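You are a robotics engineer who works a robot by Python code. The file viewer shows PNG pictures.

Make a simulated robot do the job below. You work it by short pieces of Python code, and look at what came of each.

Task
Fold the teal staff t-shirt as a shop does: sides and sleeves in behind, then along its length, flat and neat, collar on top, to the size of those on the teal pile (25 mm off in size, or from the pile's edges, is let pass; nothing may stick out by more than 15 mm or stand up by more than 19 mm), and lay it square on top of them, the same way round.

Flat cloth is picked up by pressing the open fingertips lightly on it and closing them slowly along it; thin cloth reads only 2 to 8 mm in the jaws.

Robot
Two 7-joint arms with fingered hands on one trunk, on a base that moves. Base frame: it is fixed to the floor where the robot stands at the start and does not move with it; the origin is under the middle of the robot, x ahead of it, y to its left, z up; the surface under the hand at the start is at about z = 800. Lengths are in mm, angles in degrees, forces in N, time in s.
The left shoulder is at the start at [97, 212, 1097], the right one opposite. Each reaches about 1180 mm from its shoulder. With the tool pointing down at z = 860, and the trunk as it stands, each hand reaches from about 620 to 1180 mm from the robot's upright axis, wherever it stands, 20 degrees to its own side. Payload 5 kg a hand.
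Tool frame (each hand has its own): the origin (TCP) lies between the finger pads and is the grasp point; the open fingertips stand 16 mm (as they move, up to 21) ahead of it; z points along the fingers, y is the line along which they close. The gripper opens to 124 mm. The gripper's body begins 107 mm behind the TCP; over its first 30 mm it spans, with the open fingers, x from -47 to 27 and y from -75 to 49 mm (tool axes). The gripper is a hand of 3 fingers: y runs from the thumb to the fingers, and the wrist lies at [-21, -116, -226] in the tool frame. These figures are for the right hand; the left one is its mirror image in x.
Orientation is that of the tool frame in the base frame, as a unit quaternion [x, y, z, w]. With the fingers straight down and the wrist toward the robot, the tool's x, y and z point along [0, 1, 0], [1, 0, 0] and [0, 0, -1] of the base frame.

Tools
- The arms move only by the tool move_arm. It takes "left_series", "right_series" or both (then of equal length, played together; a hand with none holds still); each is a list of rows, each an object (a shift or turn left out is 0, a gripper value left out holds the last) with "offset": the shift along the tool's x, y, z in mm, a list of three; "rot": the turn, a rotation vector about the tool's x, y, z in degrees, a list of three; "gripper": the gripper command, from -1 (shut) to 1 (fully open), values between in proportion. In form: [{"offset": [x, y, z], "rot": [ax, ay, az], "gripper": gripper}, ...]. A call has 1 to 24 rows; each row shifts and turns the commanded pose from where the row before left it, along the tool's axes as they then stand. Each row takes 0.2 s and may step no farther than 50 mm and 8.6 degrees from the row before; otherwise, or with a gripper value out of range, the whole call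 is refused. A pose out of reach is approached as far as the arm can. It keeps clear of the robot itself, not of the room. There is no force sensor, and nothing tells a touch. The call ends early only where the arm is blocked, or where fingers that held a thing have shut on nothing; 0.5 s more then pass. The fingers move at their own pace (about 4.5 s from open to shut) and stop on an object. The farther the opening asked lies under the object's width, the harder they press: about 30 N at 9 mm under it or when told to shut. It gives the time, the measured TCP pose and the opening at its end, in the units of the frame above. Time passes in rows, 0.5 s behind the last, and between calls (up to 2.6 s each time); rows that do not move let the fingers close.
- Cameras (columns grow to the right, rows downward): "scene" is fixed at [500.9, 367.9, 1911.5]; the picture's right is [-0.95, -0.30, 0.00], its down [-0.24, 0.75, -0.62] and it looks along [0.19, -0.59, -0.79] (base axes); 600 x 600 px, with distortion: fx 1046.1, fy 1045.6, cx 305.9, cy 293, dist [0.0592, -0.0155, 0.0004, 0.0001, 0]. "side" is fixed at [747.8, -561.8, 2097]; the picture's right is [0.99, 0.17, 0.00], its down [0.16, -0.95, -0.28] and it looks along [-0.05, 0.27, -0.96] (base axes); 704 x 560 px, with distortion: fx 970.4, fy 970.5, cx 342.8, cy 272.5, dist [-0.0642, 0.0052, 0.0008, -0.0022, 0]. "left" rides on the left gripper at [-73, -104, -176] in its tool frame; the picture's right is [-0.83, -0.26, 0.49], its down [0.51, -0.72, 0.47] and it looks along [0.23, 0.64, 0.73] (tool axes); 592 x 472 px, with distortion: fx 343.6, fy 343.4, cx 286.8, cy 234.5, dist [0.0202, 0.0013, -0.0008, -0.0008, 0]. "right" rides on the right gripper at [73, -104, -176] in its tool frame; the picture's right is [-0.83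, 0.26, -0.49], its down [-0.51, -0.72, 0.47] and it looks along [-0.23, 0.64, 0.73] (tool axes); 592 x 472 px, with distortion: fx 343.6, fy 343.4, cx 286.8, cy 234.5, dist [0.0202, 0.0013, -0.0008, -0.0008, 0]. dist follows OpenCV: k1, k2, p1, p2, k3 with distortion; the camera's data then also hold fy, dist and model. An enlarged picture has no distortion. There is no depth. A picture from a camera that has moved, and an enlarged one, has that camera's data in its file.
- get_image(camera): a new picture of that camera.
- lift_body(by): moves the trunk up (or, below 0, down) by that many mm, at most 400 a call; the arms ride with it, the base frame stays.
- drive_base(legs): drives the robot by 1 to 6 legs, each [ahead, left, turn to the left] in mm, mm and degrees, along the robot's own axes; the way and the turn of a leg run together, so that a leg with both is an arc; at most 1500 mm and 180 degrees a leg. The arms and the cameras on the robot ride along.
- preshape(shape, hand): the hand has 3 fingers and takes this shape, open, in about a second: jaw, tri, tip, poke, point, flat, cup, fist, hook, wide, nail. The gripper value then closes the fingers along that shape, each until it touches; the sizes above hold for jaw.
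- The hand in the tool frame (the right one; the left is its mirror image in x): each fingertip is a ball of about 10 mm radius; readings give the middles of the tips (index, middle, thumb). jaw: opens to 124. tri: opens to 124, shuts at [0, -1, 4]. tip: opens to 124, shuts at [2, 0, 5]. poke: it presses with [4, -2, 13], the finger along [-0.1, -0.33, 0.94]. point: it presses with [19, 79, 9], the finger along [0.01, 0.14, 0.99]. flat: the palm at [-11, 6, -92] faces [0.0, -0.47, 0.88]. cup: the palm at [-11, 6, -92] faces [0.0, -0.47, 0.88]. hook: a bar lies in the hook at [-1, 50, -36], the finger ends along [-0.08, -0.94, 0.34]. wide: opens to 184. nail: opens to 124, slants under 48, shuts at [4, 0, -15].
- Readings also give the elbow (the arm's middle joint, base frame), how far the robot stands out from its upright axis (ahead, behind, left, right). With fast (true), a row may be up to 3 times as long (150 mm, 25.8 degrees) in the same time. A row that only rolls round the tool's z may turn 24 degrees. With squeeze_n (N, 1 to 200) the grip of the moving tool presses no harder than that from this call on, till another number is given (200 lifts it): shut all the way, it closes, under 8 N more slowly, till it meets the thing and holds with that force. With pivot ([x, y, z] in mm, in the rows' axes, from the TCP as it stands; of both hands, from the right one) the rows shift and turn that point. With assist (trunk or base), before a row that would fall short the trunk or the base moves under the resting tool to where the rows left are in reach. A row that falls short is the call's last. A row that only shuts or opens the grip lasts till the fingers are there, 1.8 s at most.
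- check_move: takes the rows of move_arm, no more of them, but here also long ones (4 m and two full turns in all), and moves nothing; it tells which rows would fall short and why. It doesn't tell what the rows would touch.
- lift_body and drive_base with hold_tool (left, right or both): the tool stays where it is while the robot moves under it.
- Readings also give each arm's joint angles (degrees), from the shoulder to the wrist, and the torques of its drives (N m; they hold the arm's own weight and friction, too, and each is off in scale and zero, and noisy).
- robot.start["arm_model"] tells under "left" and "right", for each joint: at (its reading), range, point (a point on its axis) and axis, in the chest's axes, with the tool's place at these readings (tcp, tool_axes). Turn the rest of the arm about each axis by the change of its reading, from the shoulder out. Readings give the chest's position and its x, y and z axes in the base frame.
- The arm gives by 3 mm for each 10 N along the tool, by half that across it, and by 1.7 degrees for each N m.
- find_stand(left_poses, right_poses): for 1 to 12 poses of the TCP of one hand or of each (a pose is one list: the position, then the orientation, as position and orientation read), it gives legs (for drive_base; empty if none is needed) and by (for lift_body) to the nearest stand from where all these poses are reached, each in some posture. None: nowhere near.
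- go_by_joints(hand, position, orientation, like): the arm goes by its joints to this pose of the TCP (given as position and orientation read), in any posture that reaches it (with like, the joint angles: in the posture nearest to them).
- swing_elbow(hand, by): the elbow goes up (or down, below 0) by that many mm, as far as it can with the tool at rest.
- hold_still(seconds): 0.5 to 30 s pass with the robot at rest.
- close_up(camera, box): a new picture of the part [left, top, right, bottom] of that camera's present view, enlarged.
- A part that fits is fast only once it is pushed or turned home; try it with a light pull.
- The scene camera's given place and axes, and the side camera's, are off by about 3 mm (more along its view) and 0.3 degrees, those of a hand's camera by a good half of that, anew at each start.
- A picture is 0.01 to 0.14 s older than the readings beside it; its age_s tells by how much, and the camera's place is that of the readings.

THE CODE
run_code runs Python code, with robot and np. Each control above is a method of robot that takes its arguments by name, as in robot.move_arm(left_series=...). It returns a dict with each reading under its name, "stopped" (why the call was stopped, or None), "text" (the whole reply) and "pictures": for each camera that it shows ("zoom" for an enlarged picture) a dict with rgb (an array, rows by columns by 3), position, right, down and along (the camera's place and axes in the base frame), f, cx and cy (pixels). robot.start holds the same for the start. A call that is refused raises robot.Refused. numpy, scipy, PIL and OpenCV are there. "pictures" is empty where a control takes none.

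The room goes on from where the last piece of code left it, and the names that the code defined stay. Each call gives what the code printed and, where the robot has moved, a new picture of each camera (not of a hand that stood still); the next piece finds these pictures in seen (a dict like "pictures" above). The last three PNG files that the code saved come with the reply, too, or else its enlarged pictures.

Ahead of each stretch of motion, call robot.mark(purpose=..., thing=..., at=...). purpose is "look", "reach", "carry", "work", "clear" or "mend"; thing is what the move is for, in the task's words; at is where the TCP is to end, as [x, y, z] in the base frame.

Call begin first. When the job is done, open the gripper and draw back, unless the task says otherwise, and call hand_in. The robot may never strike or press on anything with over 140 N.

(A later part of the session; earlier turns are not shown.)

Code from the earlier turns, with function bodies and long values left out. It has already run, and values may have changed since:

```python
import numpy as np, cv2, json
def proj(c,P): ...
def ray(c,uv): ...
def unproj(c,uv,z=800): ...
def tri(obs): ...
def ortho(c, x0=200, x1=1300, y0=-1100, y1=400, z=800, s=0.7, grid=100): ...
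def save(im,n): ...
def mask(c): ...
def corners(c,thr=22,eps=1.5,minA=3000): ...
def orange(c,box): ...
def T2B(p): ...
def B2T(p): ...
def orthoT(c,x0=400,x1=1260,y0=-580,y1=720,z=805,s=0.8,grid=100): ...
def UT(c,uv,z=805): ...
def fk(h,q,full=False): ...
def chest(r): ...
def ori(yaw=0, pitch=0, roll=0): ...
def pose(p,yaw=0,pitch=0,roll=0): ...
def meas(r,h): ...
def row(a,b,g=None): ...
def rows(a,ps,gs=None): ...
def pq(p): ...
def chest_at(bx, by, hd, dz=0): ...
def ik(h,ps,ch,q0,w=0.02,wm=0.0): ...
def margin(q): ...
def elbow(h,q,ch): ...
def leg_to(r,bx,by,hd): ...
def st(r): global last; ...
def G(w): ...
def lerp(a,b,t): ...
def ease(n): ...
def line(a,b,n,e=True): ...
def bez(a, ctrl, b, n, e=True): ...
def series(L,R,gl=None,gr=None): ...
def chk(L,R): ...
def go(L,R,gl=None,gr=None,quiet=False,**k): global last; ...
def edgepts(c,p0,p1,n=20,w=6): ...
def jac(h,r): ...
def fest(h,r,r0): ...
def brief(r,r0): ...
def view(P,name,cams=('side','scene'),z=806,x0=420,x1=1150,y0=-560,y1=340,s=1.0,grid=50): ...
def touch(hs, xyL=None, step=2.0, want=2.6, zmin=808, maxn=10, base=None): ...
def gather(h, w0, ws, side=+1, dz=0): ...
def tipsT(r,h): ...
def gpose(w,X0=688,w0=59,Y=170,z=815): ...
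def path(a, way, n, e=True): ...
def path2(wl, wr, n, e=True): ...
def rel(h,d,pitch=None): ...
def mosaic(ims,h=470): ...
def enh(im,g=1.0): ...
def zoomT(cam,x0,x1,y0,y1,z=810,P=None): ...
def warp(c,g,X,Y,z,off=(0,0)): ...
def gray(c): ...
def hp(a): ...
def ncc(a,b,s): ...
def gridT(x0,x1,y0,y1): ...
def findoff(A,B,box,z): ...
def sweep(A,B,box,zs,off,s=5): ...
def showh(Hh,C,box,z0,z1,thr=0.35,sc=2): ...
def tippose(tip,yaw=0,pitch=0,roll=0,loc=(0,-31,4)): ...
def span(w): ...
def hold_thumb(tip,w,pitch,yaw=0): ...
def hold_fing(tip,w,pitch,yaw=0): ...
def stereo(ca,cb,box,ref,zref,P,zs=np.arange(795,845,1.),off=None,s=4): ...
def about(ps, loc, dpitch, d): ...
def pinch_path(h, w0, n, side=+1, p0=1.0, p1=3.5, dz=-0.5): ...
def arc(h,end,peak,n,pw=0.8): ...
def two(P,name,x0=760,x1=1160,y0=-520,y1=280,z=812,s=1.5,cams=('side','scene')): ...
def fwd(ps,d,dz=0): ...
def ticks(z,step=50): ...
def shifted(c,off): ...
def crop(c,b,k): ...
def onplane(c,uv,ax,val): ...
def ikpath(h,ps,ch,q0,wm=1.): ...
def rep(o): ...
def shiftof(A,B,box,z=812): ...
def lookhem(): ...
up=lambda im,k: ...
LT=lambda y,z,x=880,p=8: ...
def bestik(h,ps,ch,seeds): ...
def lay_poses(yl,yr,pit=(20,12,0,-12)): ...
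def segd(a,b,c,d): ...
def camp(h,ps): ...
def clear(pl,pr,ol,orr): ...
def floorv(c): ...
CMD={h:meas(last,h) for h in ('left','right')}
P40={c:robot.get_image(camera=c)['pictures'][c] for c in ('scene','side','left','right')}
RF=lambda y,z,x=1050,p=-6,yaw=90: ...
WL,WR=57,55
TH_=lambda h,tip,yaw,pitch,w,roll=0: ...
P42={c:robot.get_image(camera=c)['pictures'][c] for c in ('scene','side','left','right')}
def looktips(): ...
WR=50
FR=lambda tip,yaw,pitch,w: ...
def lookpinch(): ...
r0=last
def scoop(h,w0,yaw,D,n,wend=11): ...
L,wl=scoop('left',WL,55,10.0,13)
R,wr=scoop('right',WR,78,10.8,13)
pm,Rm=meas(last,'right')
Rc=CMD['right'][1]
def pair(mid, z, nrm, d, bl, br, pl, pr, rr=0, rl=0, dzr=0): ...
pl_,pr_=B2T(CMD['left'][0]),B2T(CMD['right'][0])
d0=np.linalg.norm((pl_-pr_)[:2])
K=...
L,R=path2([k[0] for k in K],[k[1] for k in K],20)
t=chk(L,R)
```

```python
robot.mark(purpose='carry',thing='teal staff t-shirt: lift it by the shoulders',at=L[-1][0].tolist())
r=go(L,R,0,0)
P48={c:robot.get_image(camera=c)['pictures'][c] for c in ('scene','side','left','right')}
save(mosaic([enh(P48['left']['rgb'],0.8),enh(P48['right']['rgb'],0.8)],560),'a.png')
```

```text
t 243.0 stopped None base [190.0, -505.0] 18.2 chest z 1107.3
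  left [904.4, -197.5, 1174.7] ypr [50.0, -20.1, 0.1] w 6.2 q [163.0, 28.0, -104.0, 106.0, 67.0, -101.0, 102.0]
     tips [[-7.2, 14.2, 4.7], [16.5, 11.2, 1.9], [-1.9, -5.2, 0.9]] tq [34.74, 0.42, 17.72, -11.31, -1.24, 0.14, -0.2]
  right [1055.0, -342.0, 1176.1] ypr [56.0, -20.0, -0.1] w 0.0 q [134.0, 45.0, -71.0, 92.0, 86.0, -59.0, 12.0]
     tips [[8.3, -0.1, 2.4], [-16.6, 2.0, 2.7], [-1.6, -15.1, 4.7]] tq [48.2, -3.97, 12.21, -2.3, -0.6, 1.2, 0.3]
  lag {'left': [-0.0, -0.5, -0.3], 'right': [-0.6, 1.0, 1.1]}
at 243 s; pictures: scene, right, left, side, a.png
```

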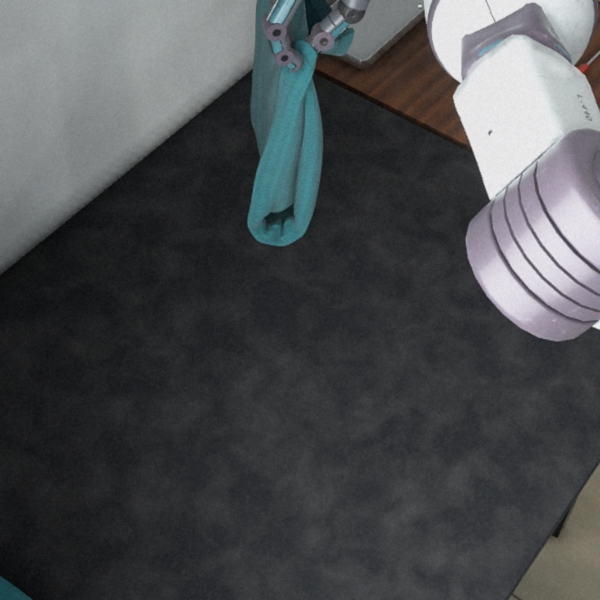

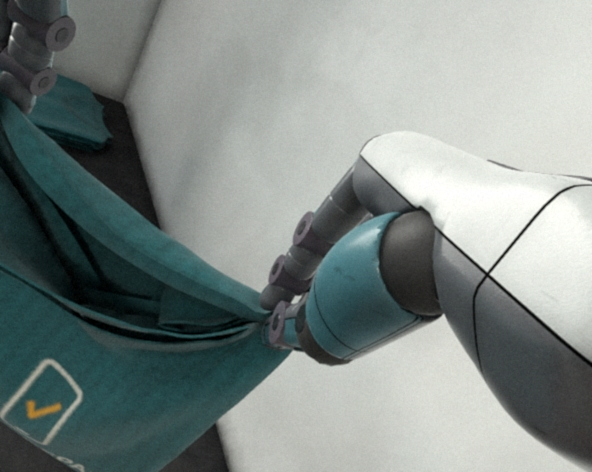

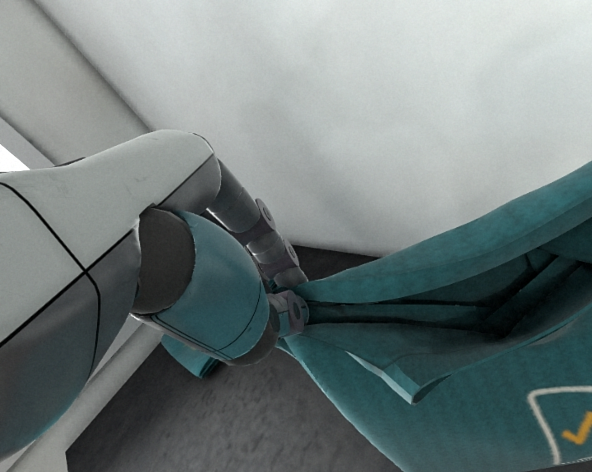

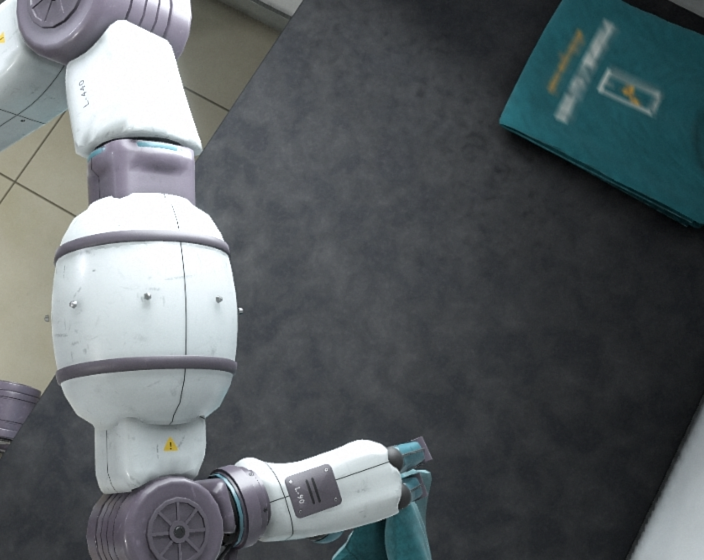

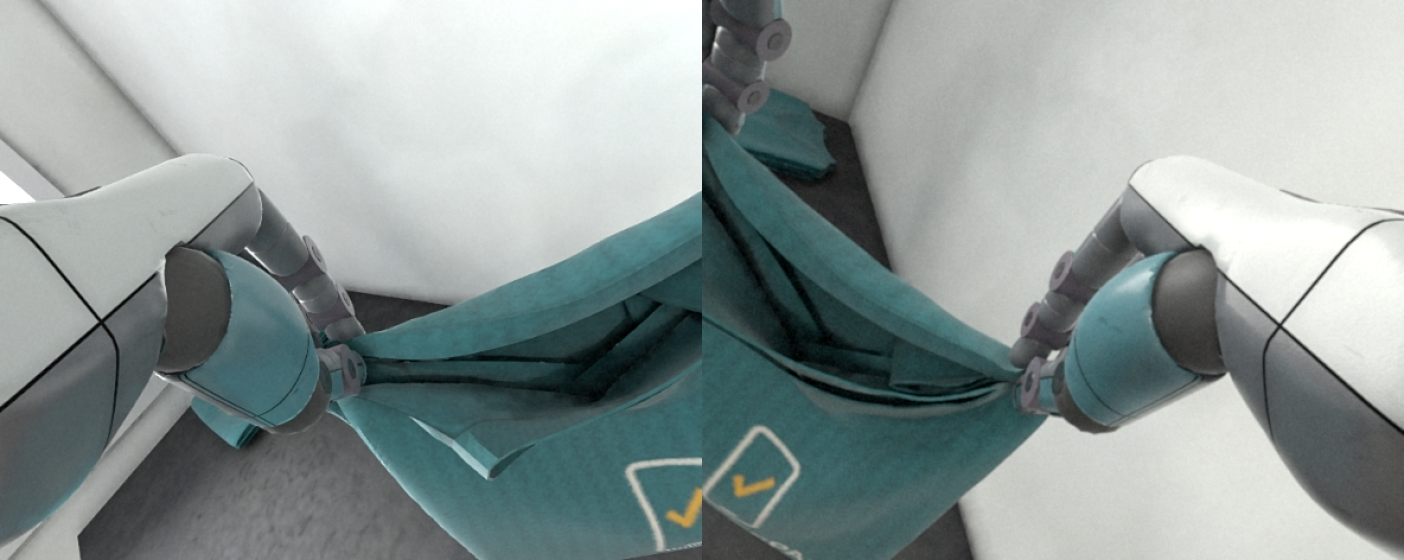

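```python
z1=robot.close_up(camera='left',box=[230,200,592,472])['pictures']['zoom']
z2_=robot.close_up(camera='right',box=[0,180,362,472])['pictures']['zoom']
save(mosaic([enh(z1['rgb'],0.55),enh(z2_['rgb'],0.55)],620),'a.png')
z3=robot.close_up(camera='scene',box=[190,0,420,260])['pictures']['zoom']
z4=robot.close_up(camera='side',box=[310,420,470,560])['pictures']['zoom']
save(mosaic([enh(z3['rgb'],0.7),enh(z4['rgb'],0.8)],760),'b.png')
# bottom of the loop: ray through the plane under the left hand
c=P48['scene']
for uv in [(275,243),(250,222),(305,228),(280,215)]:
    print(uv,[ (z,UT(c,np.array(uv),z).tolist()) for z in (840,860,880,900)])
```

```text
(275, 243) [(840, [945.2, -186.1]), (860, [933.9, -172.9]), (880, [922.7, -159.8]), (900, [911.5, -146.6])]
(250, 222) [(840, [996.2, -194.5]), (860, [984.0, -181.2]), (880, [971.8, -167.9]), (900, [959.6, -154.6])]
(305, 228) [(840, [929.9, -232.3]), (860, [918.9, -218.3]), (880, [908.0, -204.3]), (900, [897.0, -190.3])]
(280, 215) [(840, [971.9, -230.0]), (860, [960.1, -216.0]), (880, [948.4, -202.1]), (900, [936.7, -188.1])]
at 243 s; pictures: a.png, b.png
```

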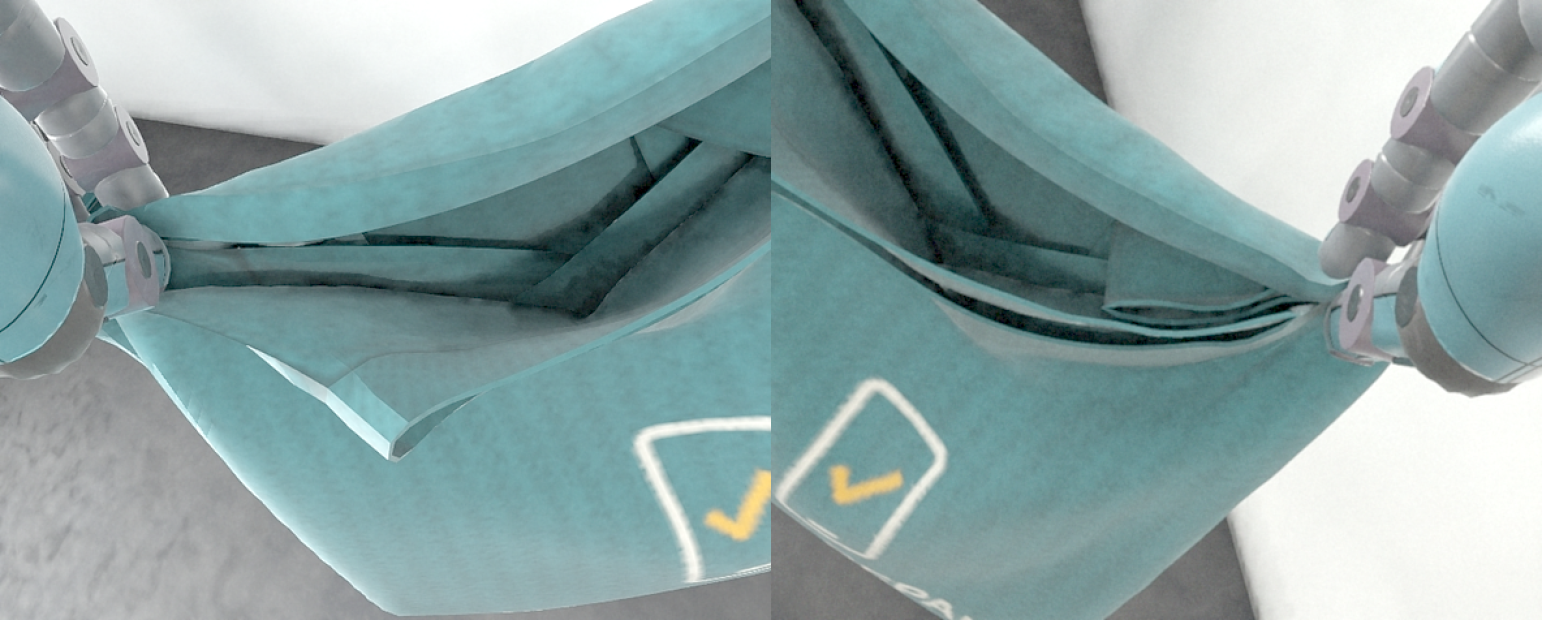

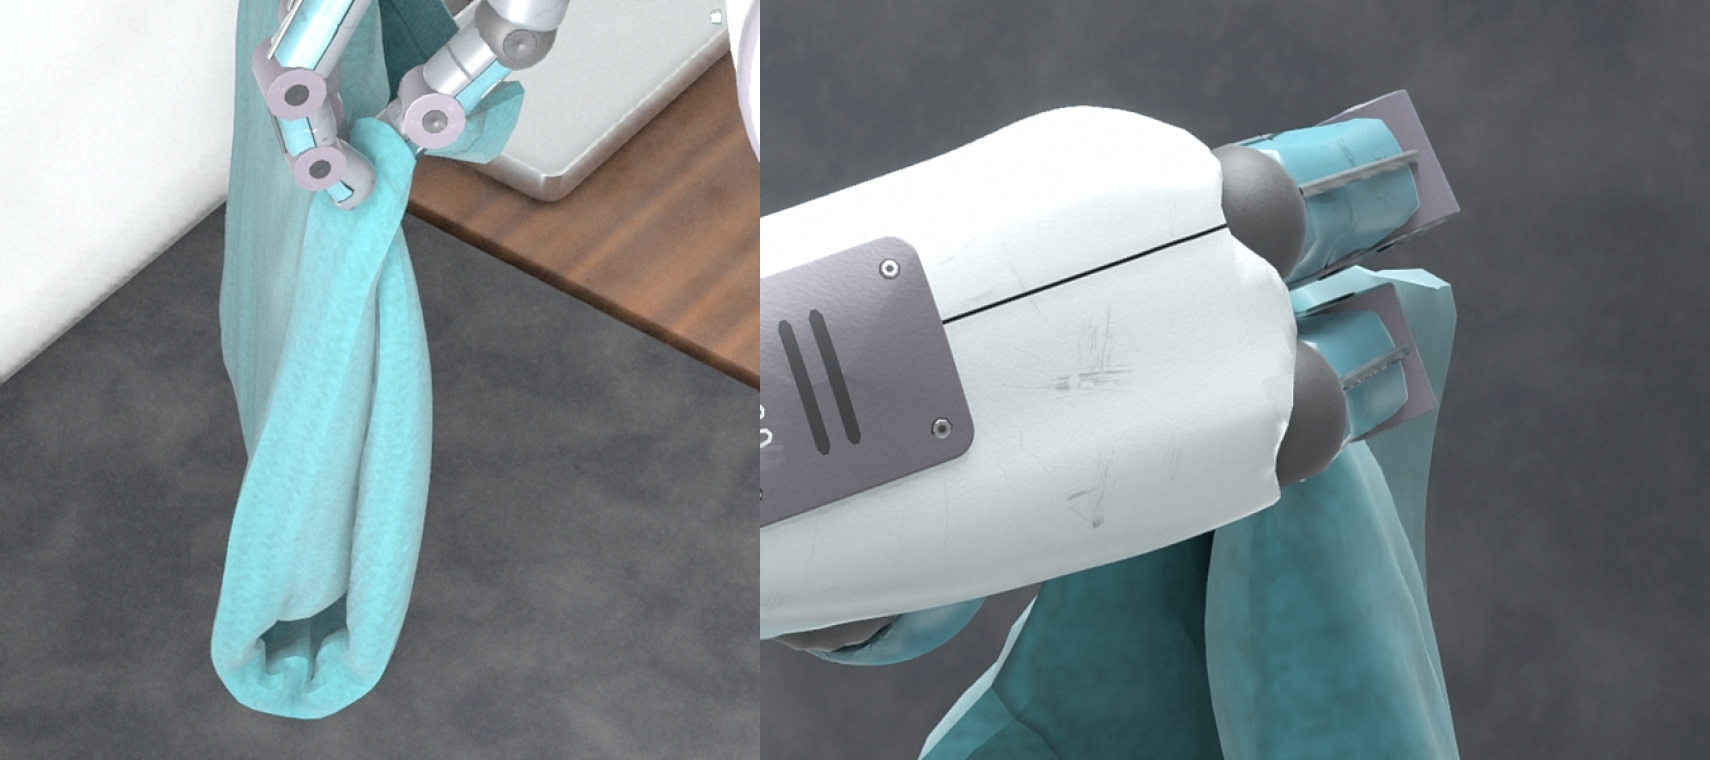

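```python
K=[pair((905,-105),1180,24,214,7,10,22,22,3),pair((800,40),1180,0,218,11,10,22,24,6)]
L,R=path2([k[0] for k in K],[k[1] for k in K],22)
t=chk(L,R)
if 'every row' in t:
    robot.mark(purpose='carry',thing='teal staff t-shirt: turn it toward the pile',at=L[-1][0].tolist())
    r=go(L,R,0,0)
    print(np.round(B2T(r['left_elbow'])),np.round(B2T(r['right_elbow'])),r['stands out'])
```

```text
every row is in reach
left fingertips at the last pose, as now bent (base frame): [[816.0, -147.0, 1181.0], [816.0, -123.0, 1183.0], [798.0, -138.0, 1178.0]]
right fingertips at the last pose, as now bent (base frame): [[729.0, -332.0, 1179.0], [728.0, -357.0, 1177.0], [715.0, -341.0, 1170.0]]
t 248.8 stopped None base [190.0, -505.0] 18.2 chest z 1106.7
  left [800.1, 148.2, 1180.5] ypr [11.0, -21.7, 0.1] w 5.8 q [148.0, 75.0, -84.0, 105.0, 78.0, -61.0, 27.0]
     tips [[-7.2, 14.2, 4.7], [15.4, 10.0, 1.7], [-1.9, -4.9, 0.7]] tq [25.21, -10.53, 20.11, -6.91, -0.37, 2.37, -0.55]
  right [800.1, -69.1, 1179.9] ypr [10.2, -24.1, 6.0] w 0.0 q [147.0, 7.0, -81.0, 102.0, 51.0, -102.0, 96.0]
     tips [[8.7, 0.9, 3.2], [-16.6, 2.0, 2.7], [-1.9, -13.5, 5.4]] tq [45.08, 5.95, 10.23, -5.9, -2.7, -0.12, 0.4]
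  lag {'left': [0.1, -0.8, 0.5], 'right': [0.1, -0.1, -0.1]}
[ 213.  202. 1158.] [ 776. -556. 1275.] [840.0, 300.0, 740.0, 300.0]
at 249 s; pictures: scene, right, left, side
```

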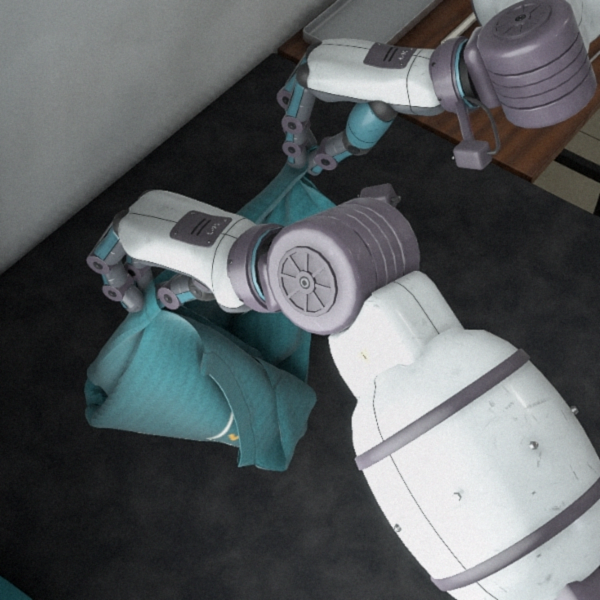

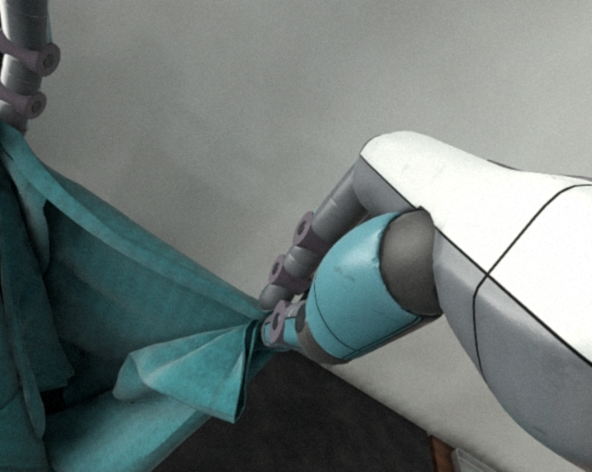

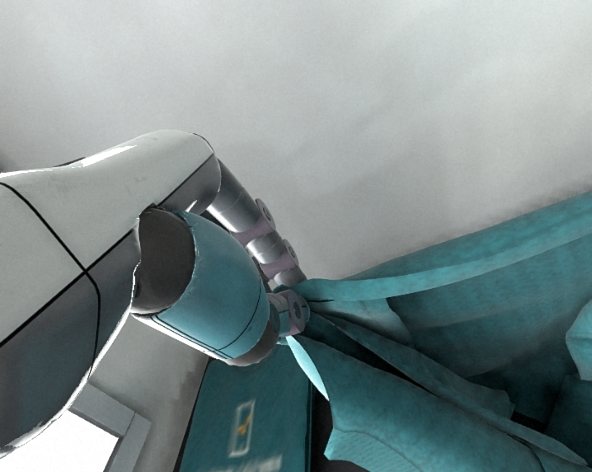

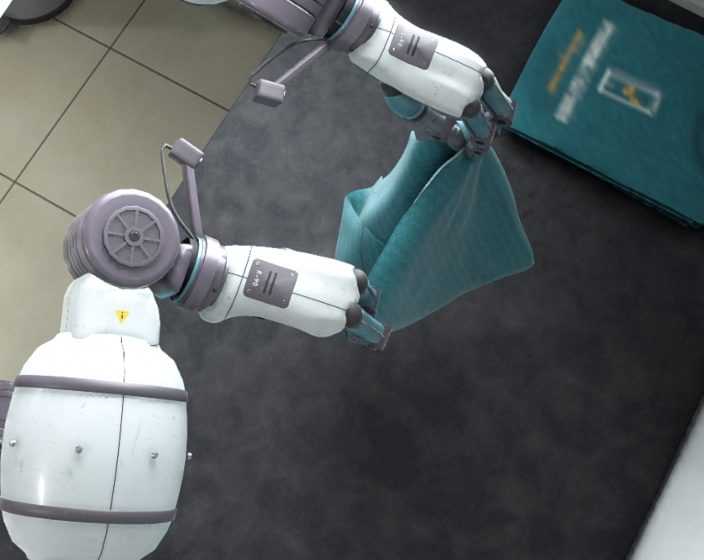

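```python
P49={c:robot.get_image(camera=c)['pictures'][c] for c in ('scene','side','left','right')}
z1=robot.close_up(camera='left',box=[250,190,592,472])['pictures']['zoom']
z2_=robot.close_up(camera='right',box=[0,110,340,472])['pictures']['zoom']
save(mosaic([enh(z1['rgb'],0.55),enh(z2_['rgb'],0.55)],700),'a.png')
z3=robot.close_up(camera='scene',box=[60,140,380,490])['pictures']['zoom']
z4=robot.close_up(camera='side',box=[310,100,560,360])['pictures']['zoom']
save(mosaic([enh(z3['rgb'],0.6),enh(z4['rgb'],0.65)],800),'b.png')
```

```text
at 250 s; pictures: a.png, b.png
```

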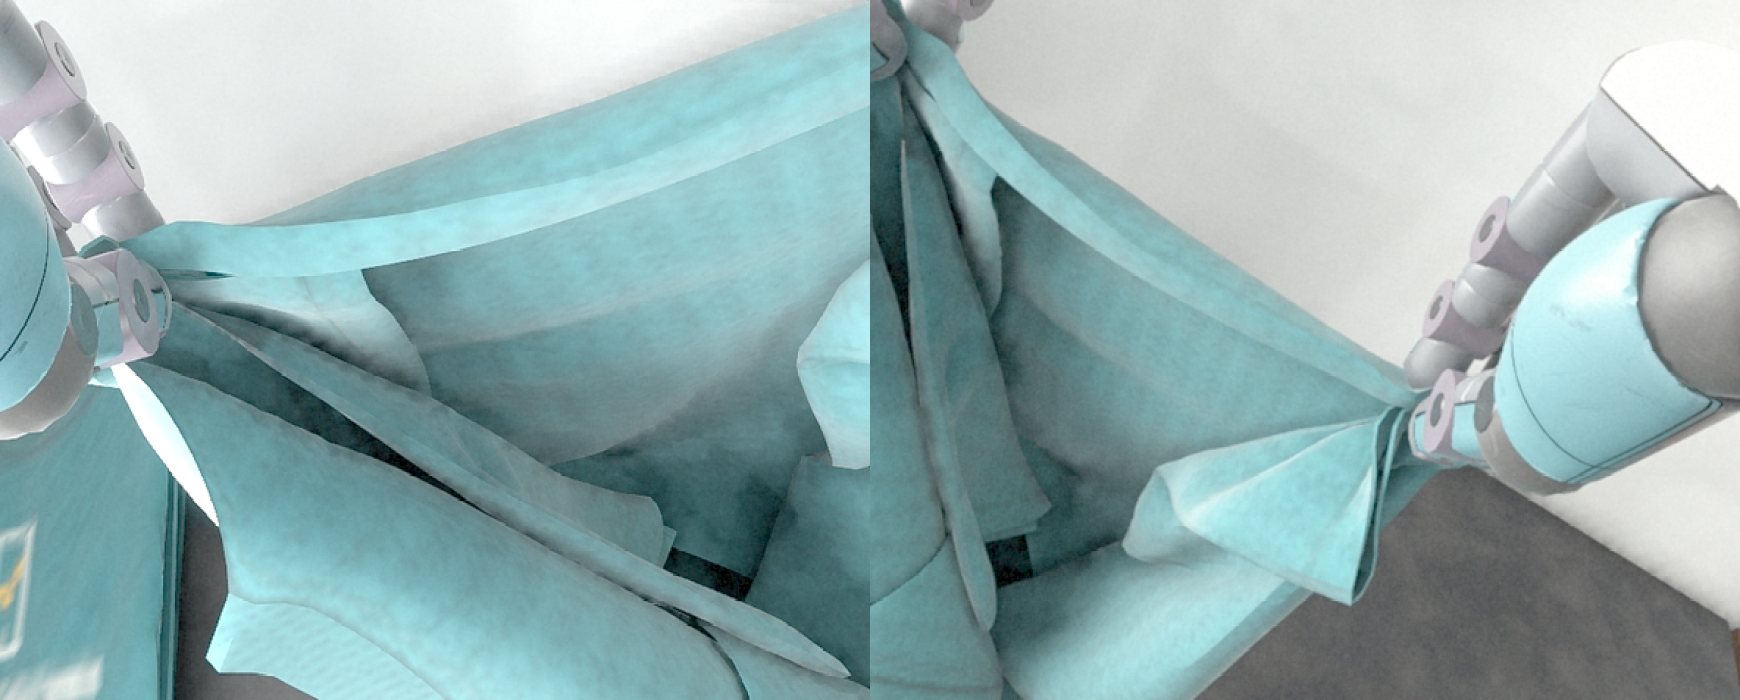

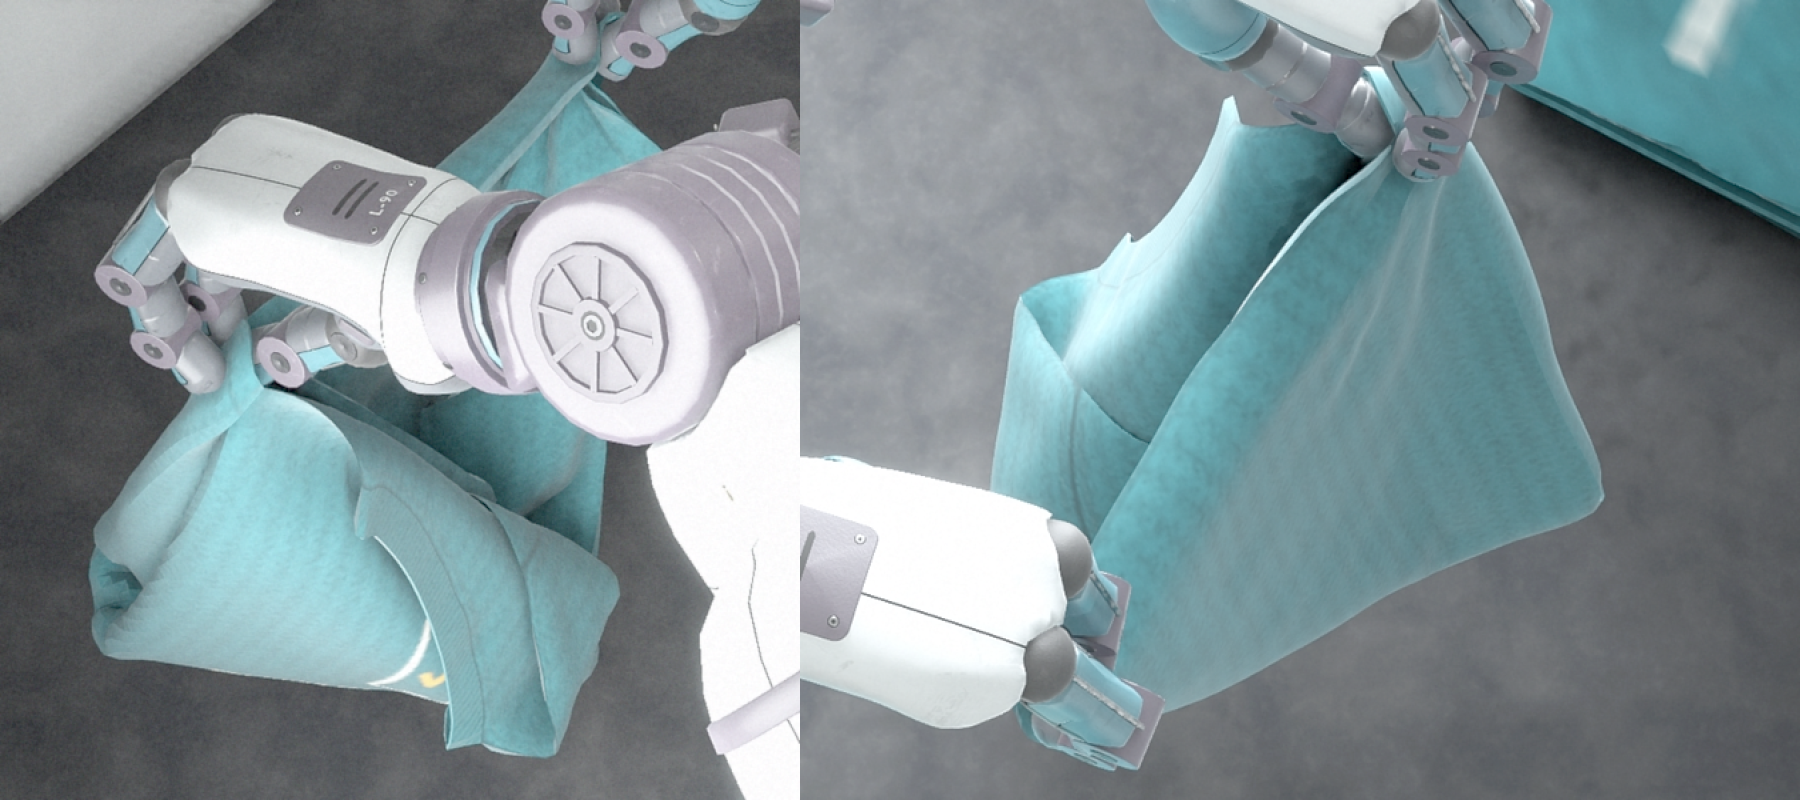

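```python
print(z3['rgb'].shape,z4['rgb'].shape)
def zp_(z,u,v,h=800,x0=0): k=z['rgb'].shape[0]/h; return np.array([(u-x0)*k,v*k])
w3=int(z3['rgb'].shape[1]*800/z3['rgb'].shape[0])
S=lambda u,v:(z3,zp_(z3,u,v)); D=lambda u,v:(shifted(z4,(-5.8,-3.3)),zp_(z4,u,v,800,w3))
for nm,o in dict(rsh=[S(555,755),D(1020,297)],rcol=[S(447,748),D(1127,236)],lcol=[S(358,535),D(1230,97)],botL=[S(92,600),D(1600,490)],botL2=[S(100,650),D(1600,490)]).items():
    p,e=tri(o); print(nm,np.round(B2T(p)),e)
print(robot.get_image(camera='side')['text'][:200])
```

```text
(600, 600, 3) (563, 704, 3)
rsh [685. 112. 934.] [array([-1.3,  0.1]), array([-1.3,  0.2])]
rcol [715. 149. 960.] [array([0.4, 0.1]), array([0.4, 0. ])]
lcol [ 745.  158. 1113.] [array([-1.1,  0. ]), array([-1.1,  0.3])]
botL [933. 171. 898.] [array([-1.6, -0.1]), array([-1.7,  0.4])]
botL2 [931. 180. 865.] [array([-7.2, -0.8]), array([-7.9,  1.6])]
taken
at 250 s; pictures: none, as the robot has not moved
```

```python
robot.mark(purpose='carry',thing='teal staff t-shirt: to the teal pile',at=T2B([620,540,1180]).tolist())
r=robot.drive_base(legs=[leg_to(last,15,-125,19)]); st(r)
CMD={h:meas(last,h) for h in ('left','right')}
print(np.round(B2T(r['left_elbow'])),np.round(B2T(r['right_elbow'])),r['stands out'])
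```

```text
t 254.7 stopped None base [14.0, -125.0] 18.7 chest z 1106.6
  left [616.9, 537.5, 1180.4] ypr [11.9, -21.8, 0.0] w 5.8 q [148.0, 75.0, -84.0, 105.0, 78.0, -61.0, 27.0]
     tips [[-7.2, 14.2, 4.7], [15.4, 10.0, 1.7], [-1.9, -4.9, 0.7]] tq [23.54, -10.81, 20.38, -6.88, -0.44, 2.46, -0.29]
  right [619.7, 320.1, 1179.7] ypr [11.0, -24.1, 6.0] w 0.0 q [147.0, 7.0, -81.0, 102.0, 51.0, -102.0, 96.0]
     tips [[8.7, 0.9, 3.2], [-16.6, 2.0, 2.7], [-1.9, -13.5, 5.4]] tq [45.0, 5.05, 10.72, -6.71, -2.57, -0.25, 0.35]
[  30.  583. 1158.] [ 603. -167. 1275.] [840.0, 300.0, 740.0, 300.0]
at 255 s; pictures: scene, right, left, side
```

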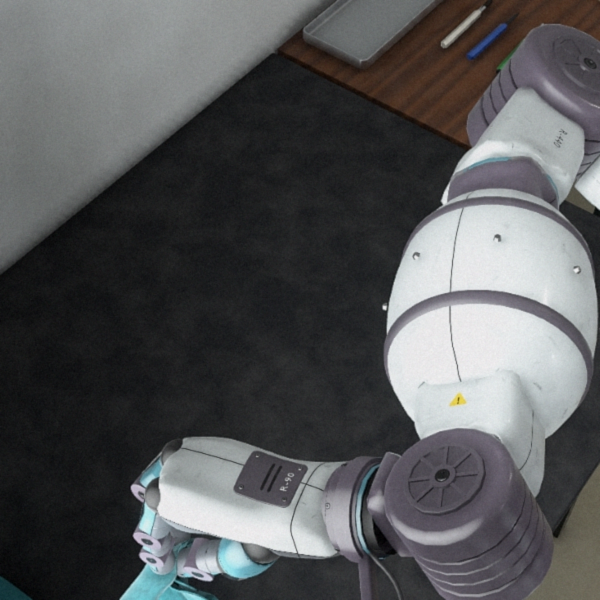

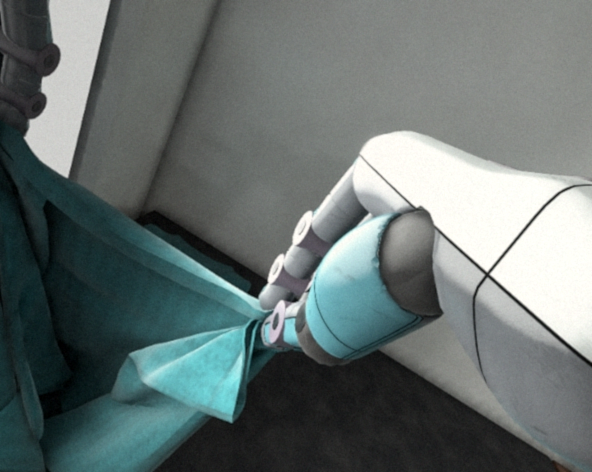

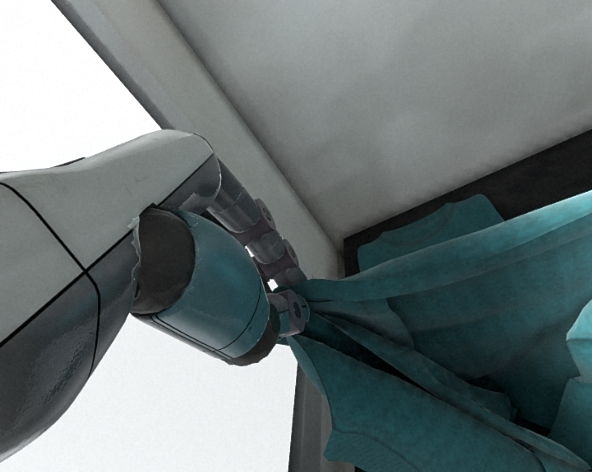

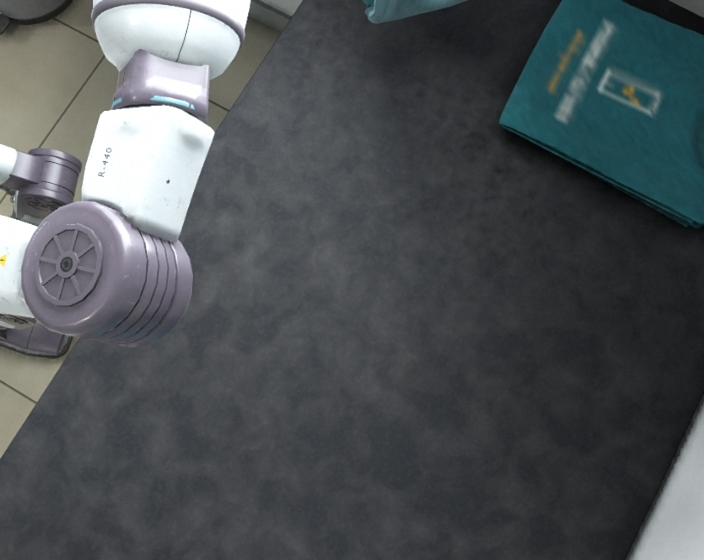

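```python
P50=dict(seen)
print([(z,UT(P50['side'],np.array([372,20]),z).tolist()) for z in (840,870,900)])
save(mosaic([crop(P40['left'],[0,0,240,200],3),crop(P49['left'],[0,300,240,472],3),crop(P42['left'],[0,0,240,200],3)],560),'a.png')
K=[pair((622,470),1165,0.8,218,11,10,22,24,6),pair((640,484),1110,1.2,218,11,10,20,22,6),pair((720,487),1068,1.5,218,11,10,16,17,6),pair((830,489),1030,1.7,218,11,10,10,11,6)]
L,R=path2([k[0] for k in K],[k[1] for k in K],18)
t=chk(L,R)
ch=(np.array(last['chest position']),np.array(last['chest axes']).T)
rep(ikpath('left',L[2::3],ch,last['left_joint angles'],wm=1))
```

```text
[(840, [559.9, 397.8]), (870, [567.9, 381.9]), (900, [575.9, 366.0])]
every row is in reach
left fingertips at the last pose, as now bent (base frame): [[996.0, 266.0, 1028.0], [995.0, 290.0, 1030.0], [979.0, 274.0, 1028.0]]
right fingertips at the last pose, as now bent (base frame): [[916.0, 78.0, 1029.0], [914.0, 53.0, 1027.0], [901.0, 69.0, 1023.0]]
     [135, 75, -71, 101, 78, -61, 22] m 35 e 0.0 elbow [34, 586, 1131] wrist [427, 557, 1335]
     [126, 75, -67, 100, 76, -59, 21] m 44 e 0.0 elbow [41, 587, 1111] wrist [445, 572, 1292]
     [122, 69, -65, 94, 73, -60, 20] m 48 e 0.0 elbow [88, 585, 1097] wrist [499, 579, 1263]
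     [121, 61, -64, 85, 71, -62, 17] m 49 e 0.0 elbow [158, 572, 1088] wrist [571, 581, 1247]
     [121, 53, -64, 75, 70, -63, 14] m 49 e 0.0 elbow [216, 553, 1084] wrist [631, 583, 1237]
     [121, 48, -63, 67, 69, -64, 11] m 49 e 0.0 elbow [258, 534, 1084] wrist [673, 585, 1232]
at 256 s; pictures: scene, side
```

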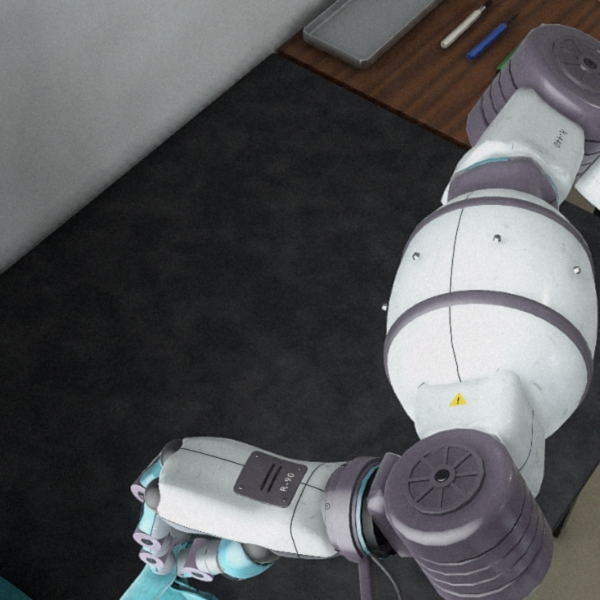

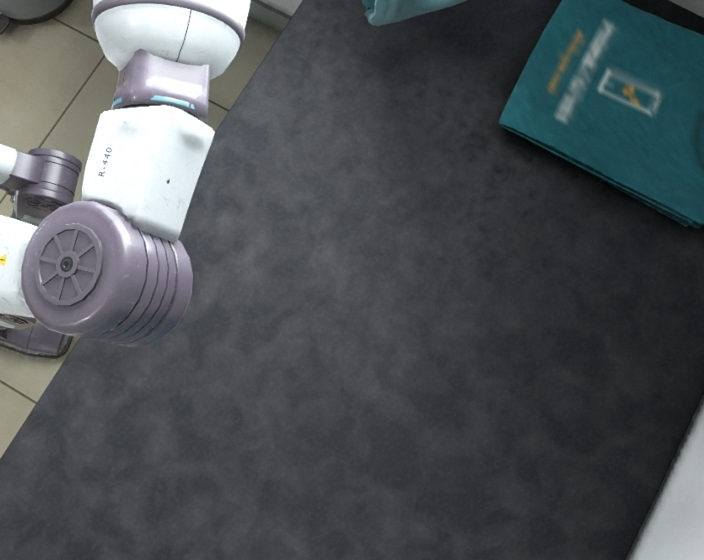

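```python
robot.mark(purpose='carry',thing='teal staff t-shirt: lay it on the teal pile',at=L[-1][0].tolist())
r=go(L,R,0,0)
print(np.round(B2T(r['left_elbow'])),np.round(B2T(r['right_elbow'])),r['stands out'])
```

```text
t 260.7 stopped None base [14.0, -125.0] 18.7 chest z 1105.9
  left [827.3, 598.4, 1030.1] ypr [12.6, -10.2, 0.2] w 5.8 q [136.0, 50.0, -90.0, 67.0, 82.0, -54.0, 14.0]
     tips [[-7.2, 14.2, 4.7], [15.4, 10.0, 1.7], [-2.4, -4.8, 1.2]] tq [39.93, -3.84, 20.54, -4.93, 0.17, 2.32, -0.61]
  right [833.7, 380.0, 1030.9] ypr [11.6, -11.1, 5.7] w 0.0 q [135.0, 3.0, -87.0, 69.0, 52.0, -78.0, 78.0]
     tips [[8.7, 0.9, 3.2], [-16.6, 2.0, 2.7], [-1.9, -13.5, 5.4]] tq [56.95, 2.71, 10.33, -2.66, -2.23, 0.19, 0.38]
  lag {'left': [0.5, 0.4, 0.1], 'right': [0.4, -0.0, 0.9]}
[ 240.  539. 1153.] [ 621. -129. 1171.] [1060.0, 300.0, 630.0, 290.0]
at 261 s; pictures: scene, right, left, side
```

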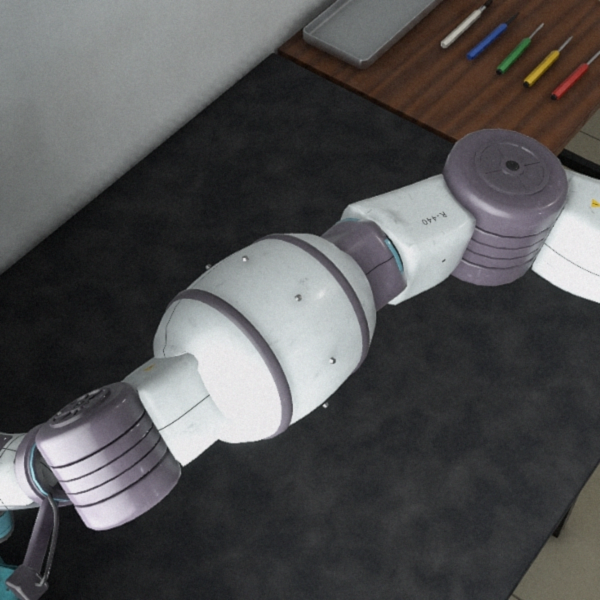

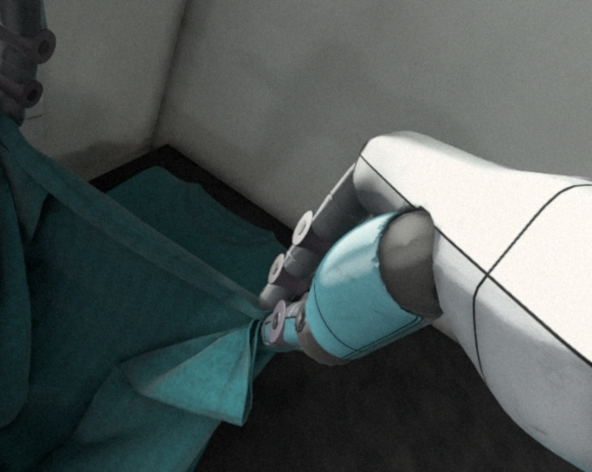

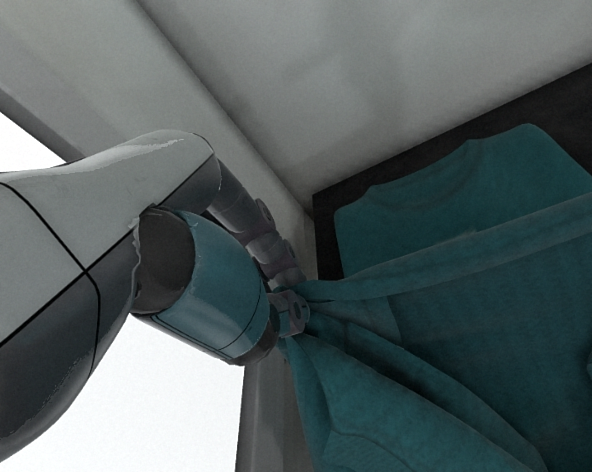

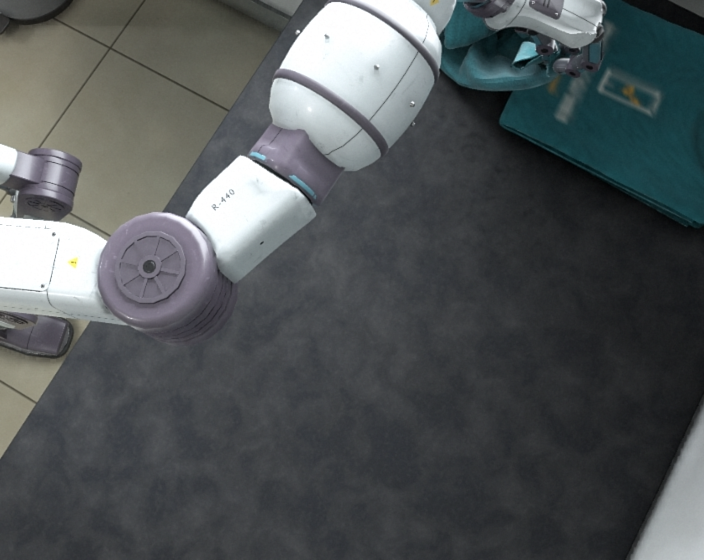

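```python
st(last)
print({h:np.round(B2T(CMD[h][0]),1).tolist() for h in CMD})
P51={c:robot.get_image(camera=c)['pictures'][c] for c in ('scene','side','left','right')}
z4=robot.close_up(camera='side',box=[420,0,640,160])['pictures']['zoom']
save(mosaic([enh(z4['rgb'],0.6)],600),'a.png')
save(mosaic([enh(P51['left']['rgb'],0.45),enh(P51['right']['rgb'],0.5)],560),'b.png')
print(UT(P51['side'],np.array([[442,70],[470,90],[520,88]]),815))
```

```text
t 260.7 stopped None base [14.0, -125.0] 18.7 chest z 1105.9
  left [827.3, 598.4, 1030.1] ypr [12.6, -10.2, 0.2] w 5.8 q [136.0, 50.0, -90.0, 67.0, 82.0, -54.0, 14.0]
     tips [[-7.2, 14.2, 4.7], [15.4, 10.0, 1.7], [-2.4, -4.8, 1.2]] tq [39.93, -3.84, 20.54, -4.93, 0.17, 2.32, -0.61]
  right [833.7, 380.0, 1030.9] ypr [11.6, -11.1, 5.7] w 0.0 q [135.0, 3.0, -87.0, 69.0, 52.0, -78.0, 78.0]
     tips [[8.7, 0.9, 3.2], [-16.6, 2.0, 2.7], [-1.9, -13.5, 5.4]] tq [56.95, 2.71, 10.33, -2.66, -2.23, 0.19, 0.38]
{'left': [826.8, 598.0, 1030.0], 'right': [833.2, 380.0, 1030.0]}
[[683.  390.4]
 [733.8 382.4]
 [795.7 422.4]]
at 261 s; pictures: a.png, b.png
```

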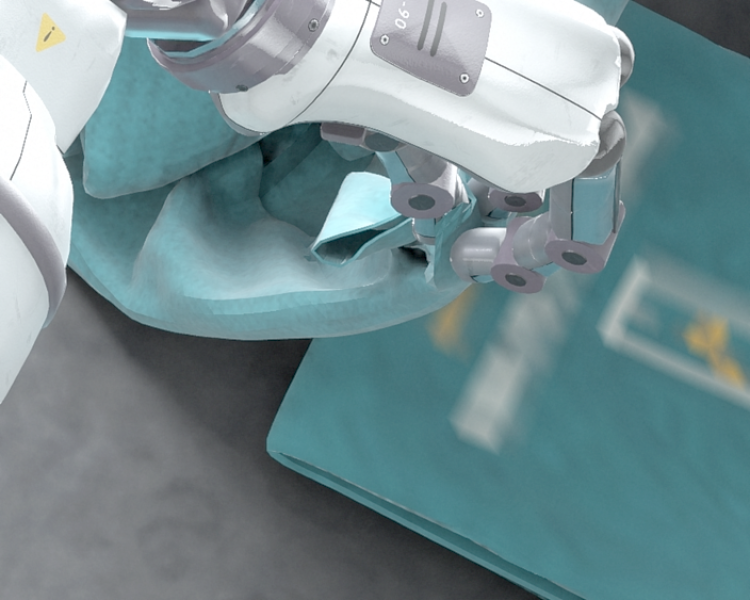

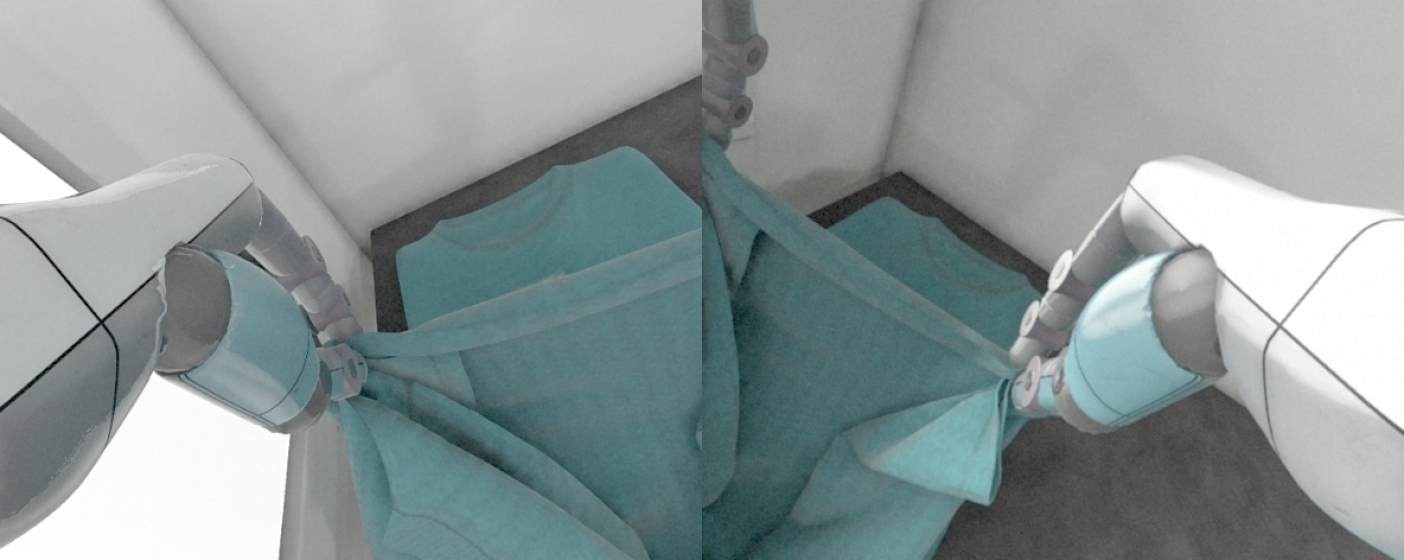

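```python
a,b=pair((858,474),965,1.7,218,10,9,4,5,6)
L=line(CMD['left'],a,7); R=line(CMD['right'],b,7)
t=chk(L,R)
if 'every row' in t:
    robot.mark(purpose='carry',thing='teal staff t-shirt: lay it on the teal pile',at=T2B([1030,600,965]).tolist())
    r=go(L,R,0,0)
    print(np.round(B2T(r['left_elbow'])),np.round(B2T(r['right_elbow'])))
    r=robot.drive_base(legs=[leg_to(last,188,-108,18.7)]); st(r)
    CMD={h:meas(last,h) for h in ('left','right')}
    print(np.round(B2T(r['left_elbow'])),np.round(B2T(r['right_elbow'])),r['stands out'])
def lookpile(g=0.6):
    P={c:robot.get_image(camera=c)['pictures'][c] for c in ('side','left','right')}
    z=robot.close_up(camera='side',box=[440,0,704,250])['pictures']['zoom']; P['zoom']=z
    save(orthoT(dict(z,rgb=enh(z['rgb'],g)),680,1180,300,680,850,1.8,50),'a.png')
    save(mosaic([enh(P['left']['rgb'],0.5),enh(P['right']['rgb'],0.5)],560),'b.png')
    return P
P52=lookpile()
```

```text
every row is in reach
left fingertips at the last pose, as now bent (base frame): [[1017.0, 242.0, 961.0], [1016.0, 266.0, 964.0], [998.0, 250.0, 964.0]]
right fingertips at the last pose, as now bent (base frame): [[937.0, 54.0, 964.0], [934.0, 29.0, 961.0], [921.0, 46.0, 959.0]]
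t 262.8 stopped None base [14.0, -125.0] 18.7 chest z 1106.4
  left [855.5, 582.8, 964.9] ypr [11.7, -4.1, 0.2] w 6.0 q [132.0, 44.0, -91.0, 60.0, 85.0, -55.0, 10.0]
     tips [[-7.2, 14.2, 4.7], [15.4, 10.0, 1.7], [-2.4, -4.8, 1.2]] tq [43.23, -1.38, 18.26, -5.06, 0.31, 2.18, -0.33]
  right [862.1, 365.3, 965.3] ypr [10.9, -5.2, 6.0] w 0.0 q [130.0, 3.0, -87.0, 64.0, 54.0, -76.0, 74.0]
     tips [[8.7, 0.9, 3.2], [-16.6, 2.0, 2.7], [-1.9, -13.5, 5.4]] tq [58.51, 2.26, 10.39, 1.07, -1.9, 0.38, 0.37]
  lag {'left': [0.7, -0.1, -0.1], 'right': [0.8, 0.3, 0.3]}
[ 285.  516. 1137.] [ 626. -131. 1135.]
t 265.1 stopped None base [183.0, -108.0] 18.8 chest z 1106.5
  left [1026.9, 599.1, 965.5] ypr [11.7, -4.1, 0.2] w 5.8 q [132.0, 44.0, -91.0, 60.0, 85.0, -55.0, 10.0]
     tips [[-7.2, 14.2, 4.7], [15.4, 10.0, 1.7], [-2.4, -4.8, 1.2]] tq [42.82, -0.69, 19.49, -4.75, 0.51, 1.94, -0.34]
  right [1033.2, 381.4, 966.3] ypr [10.8, -5.2, 6.0] w 0.0 q [130.0, 3.0, -87.0, 64.0, 54.0, -76.0, 74.0]
     tips [[8.7, 0.9, 3.2], [-16.6, 2.0, 2.7], [-1.9, -13.5, 5.4]] tq [57.66, 0.86, 10.72, -0.82, -1.91, 0.36, 0.37]
[ 457.  533. 1137.] [ 798. -115. 1135.] [1090.0, 300.0, 590.0, 290.0]
at 265 s; pictures: scene, right, left, side, a.png, b.png
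```

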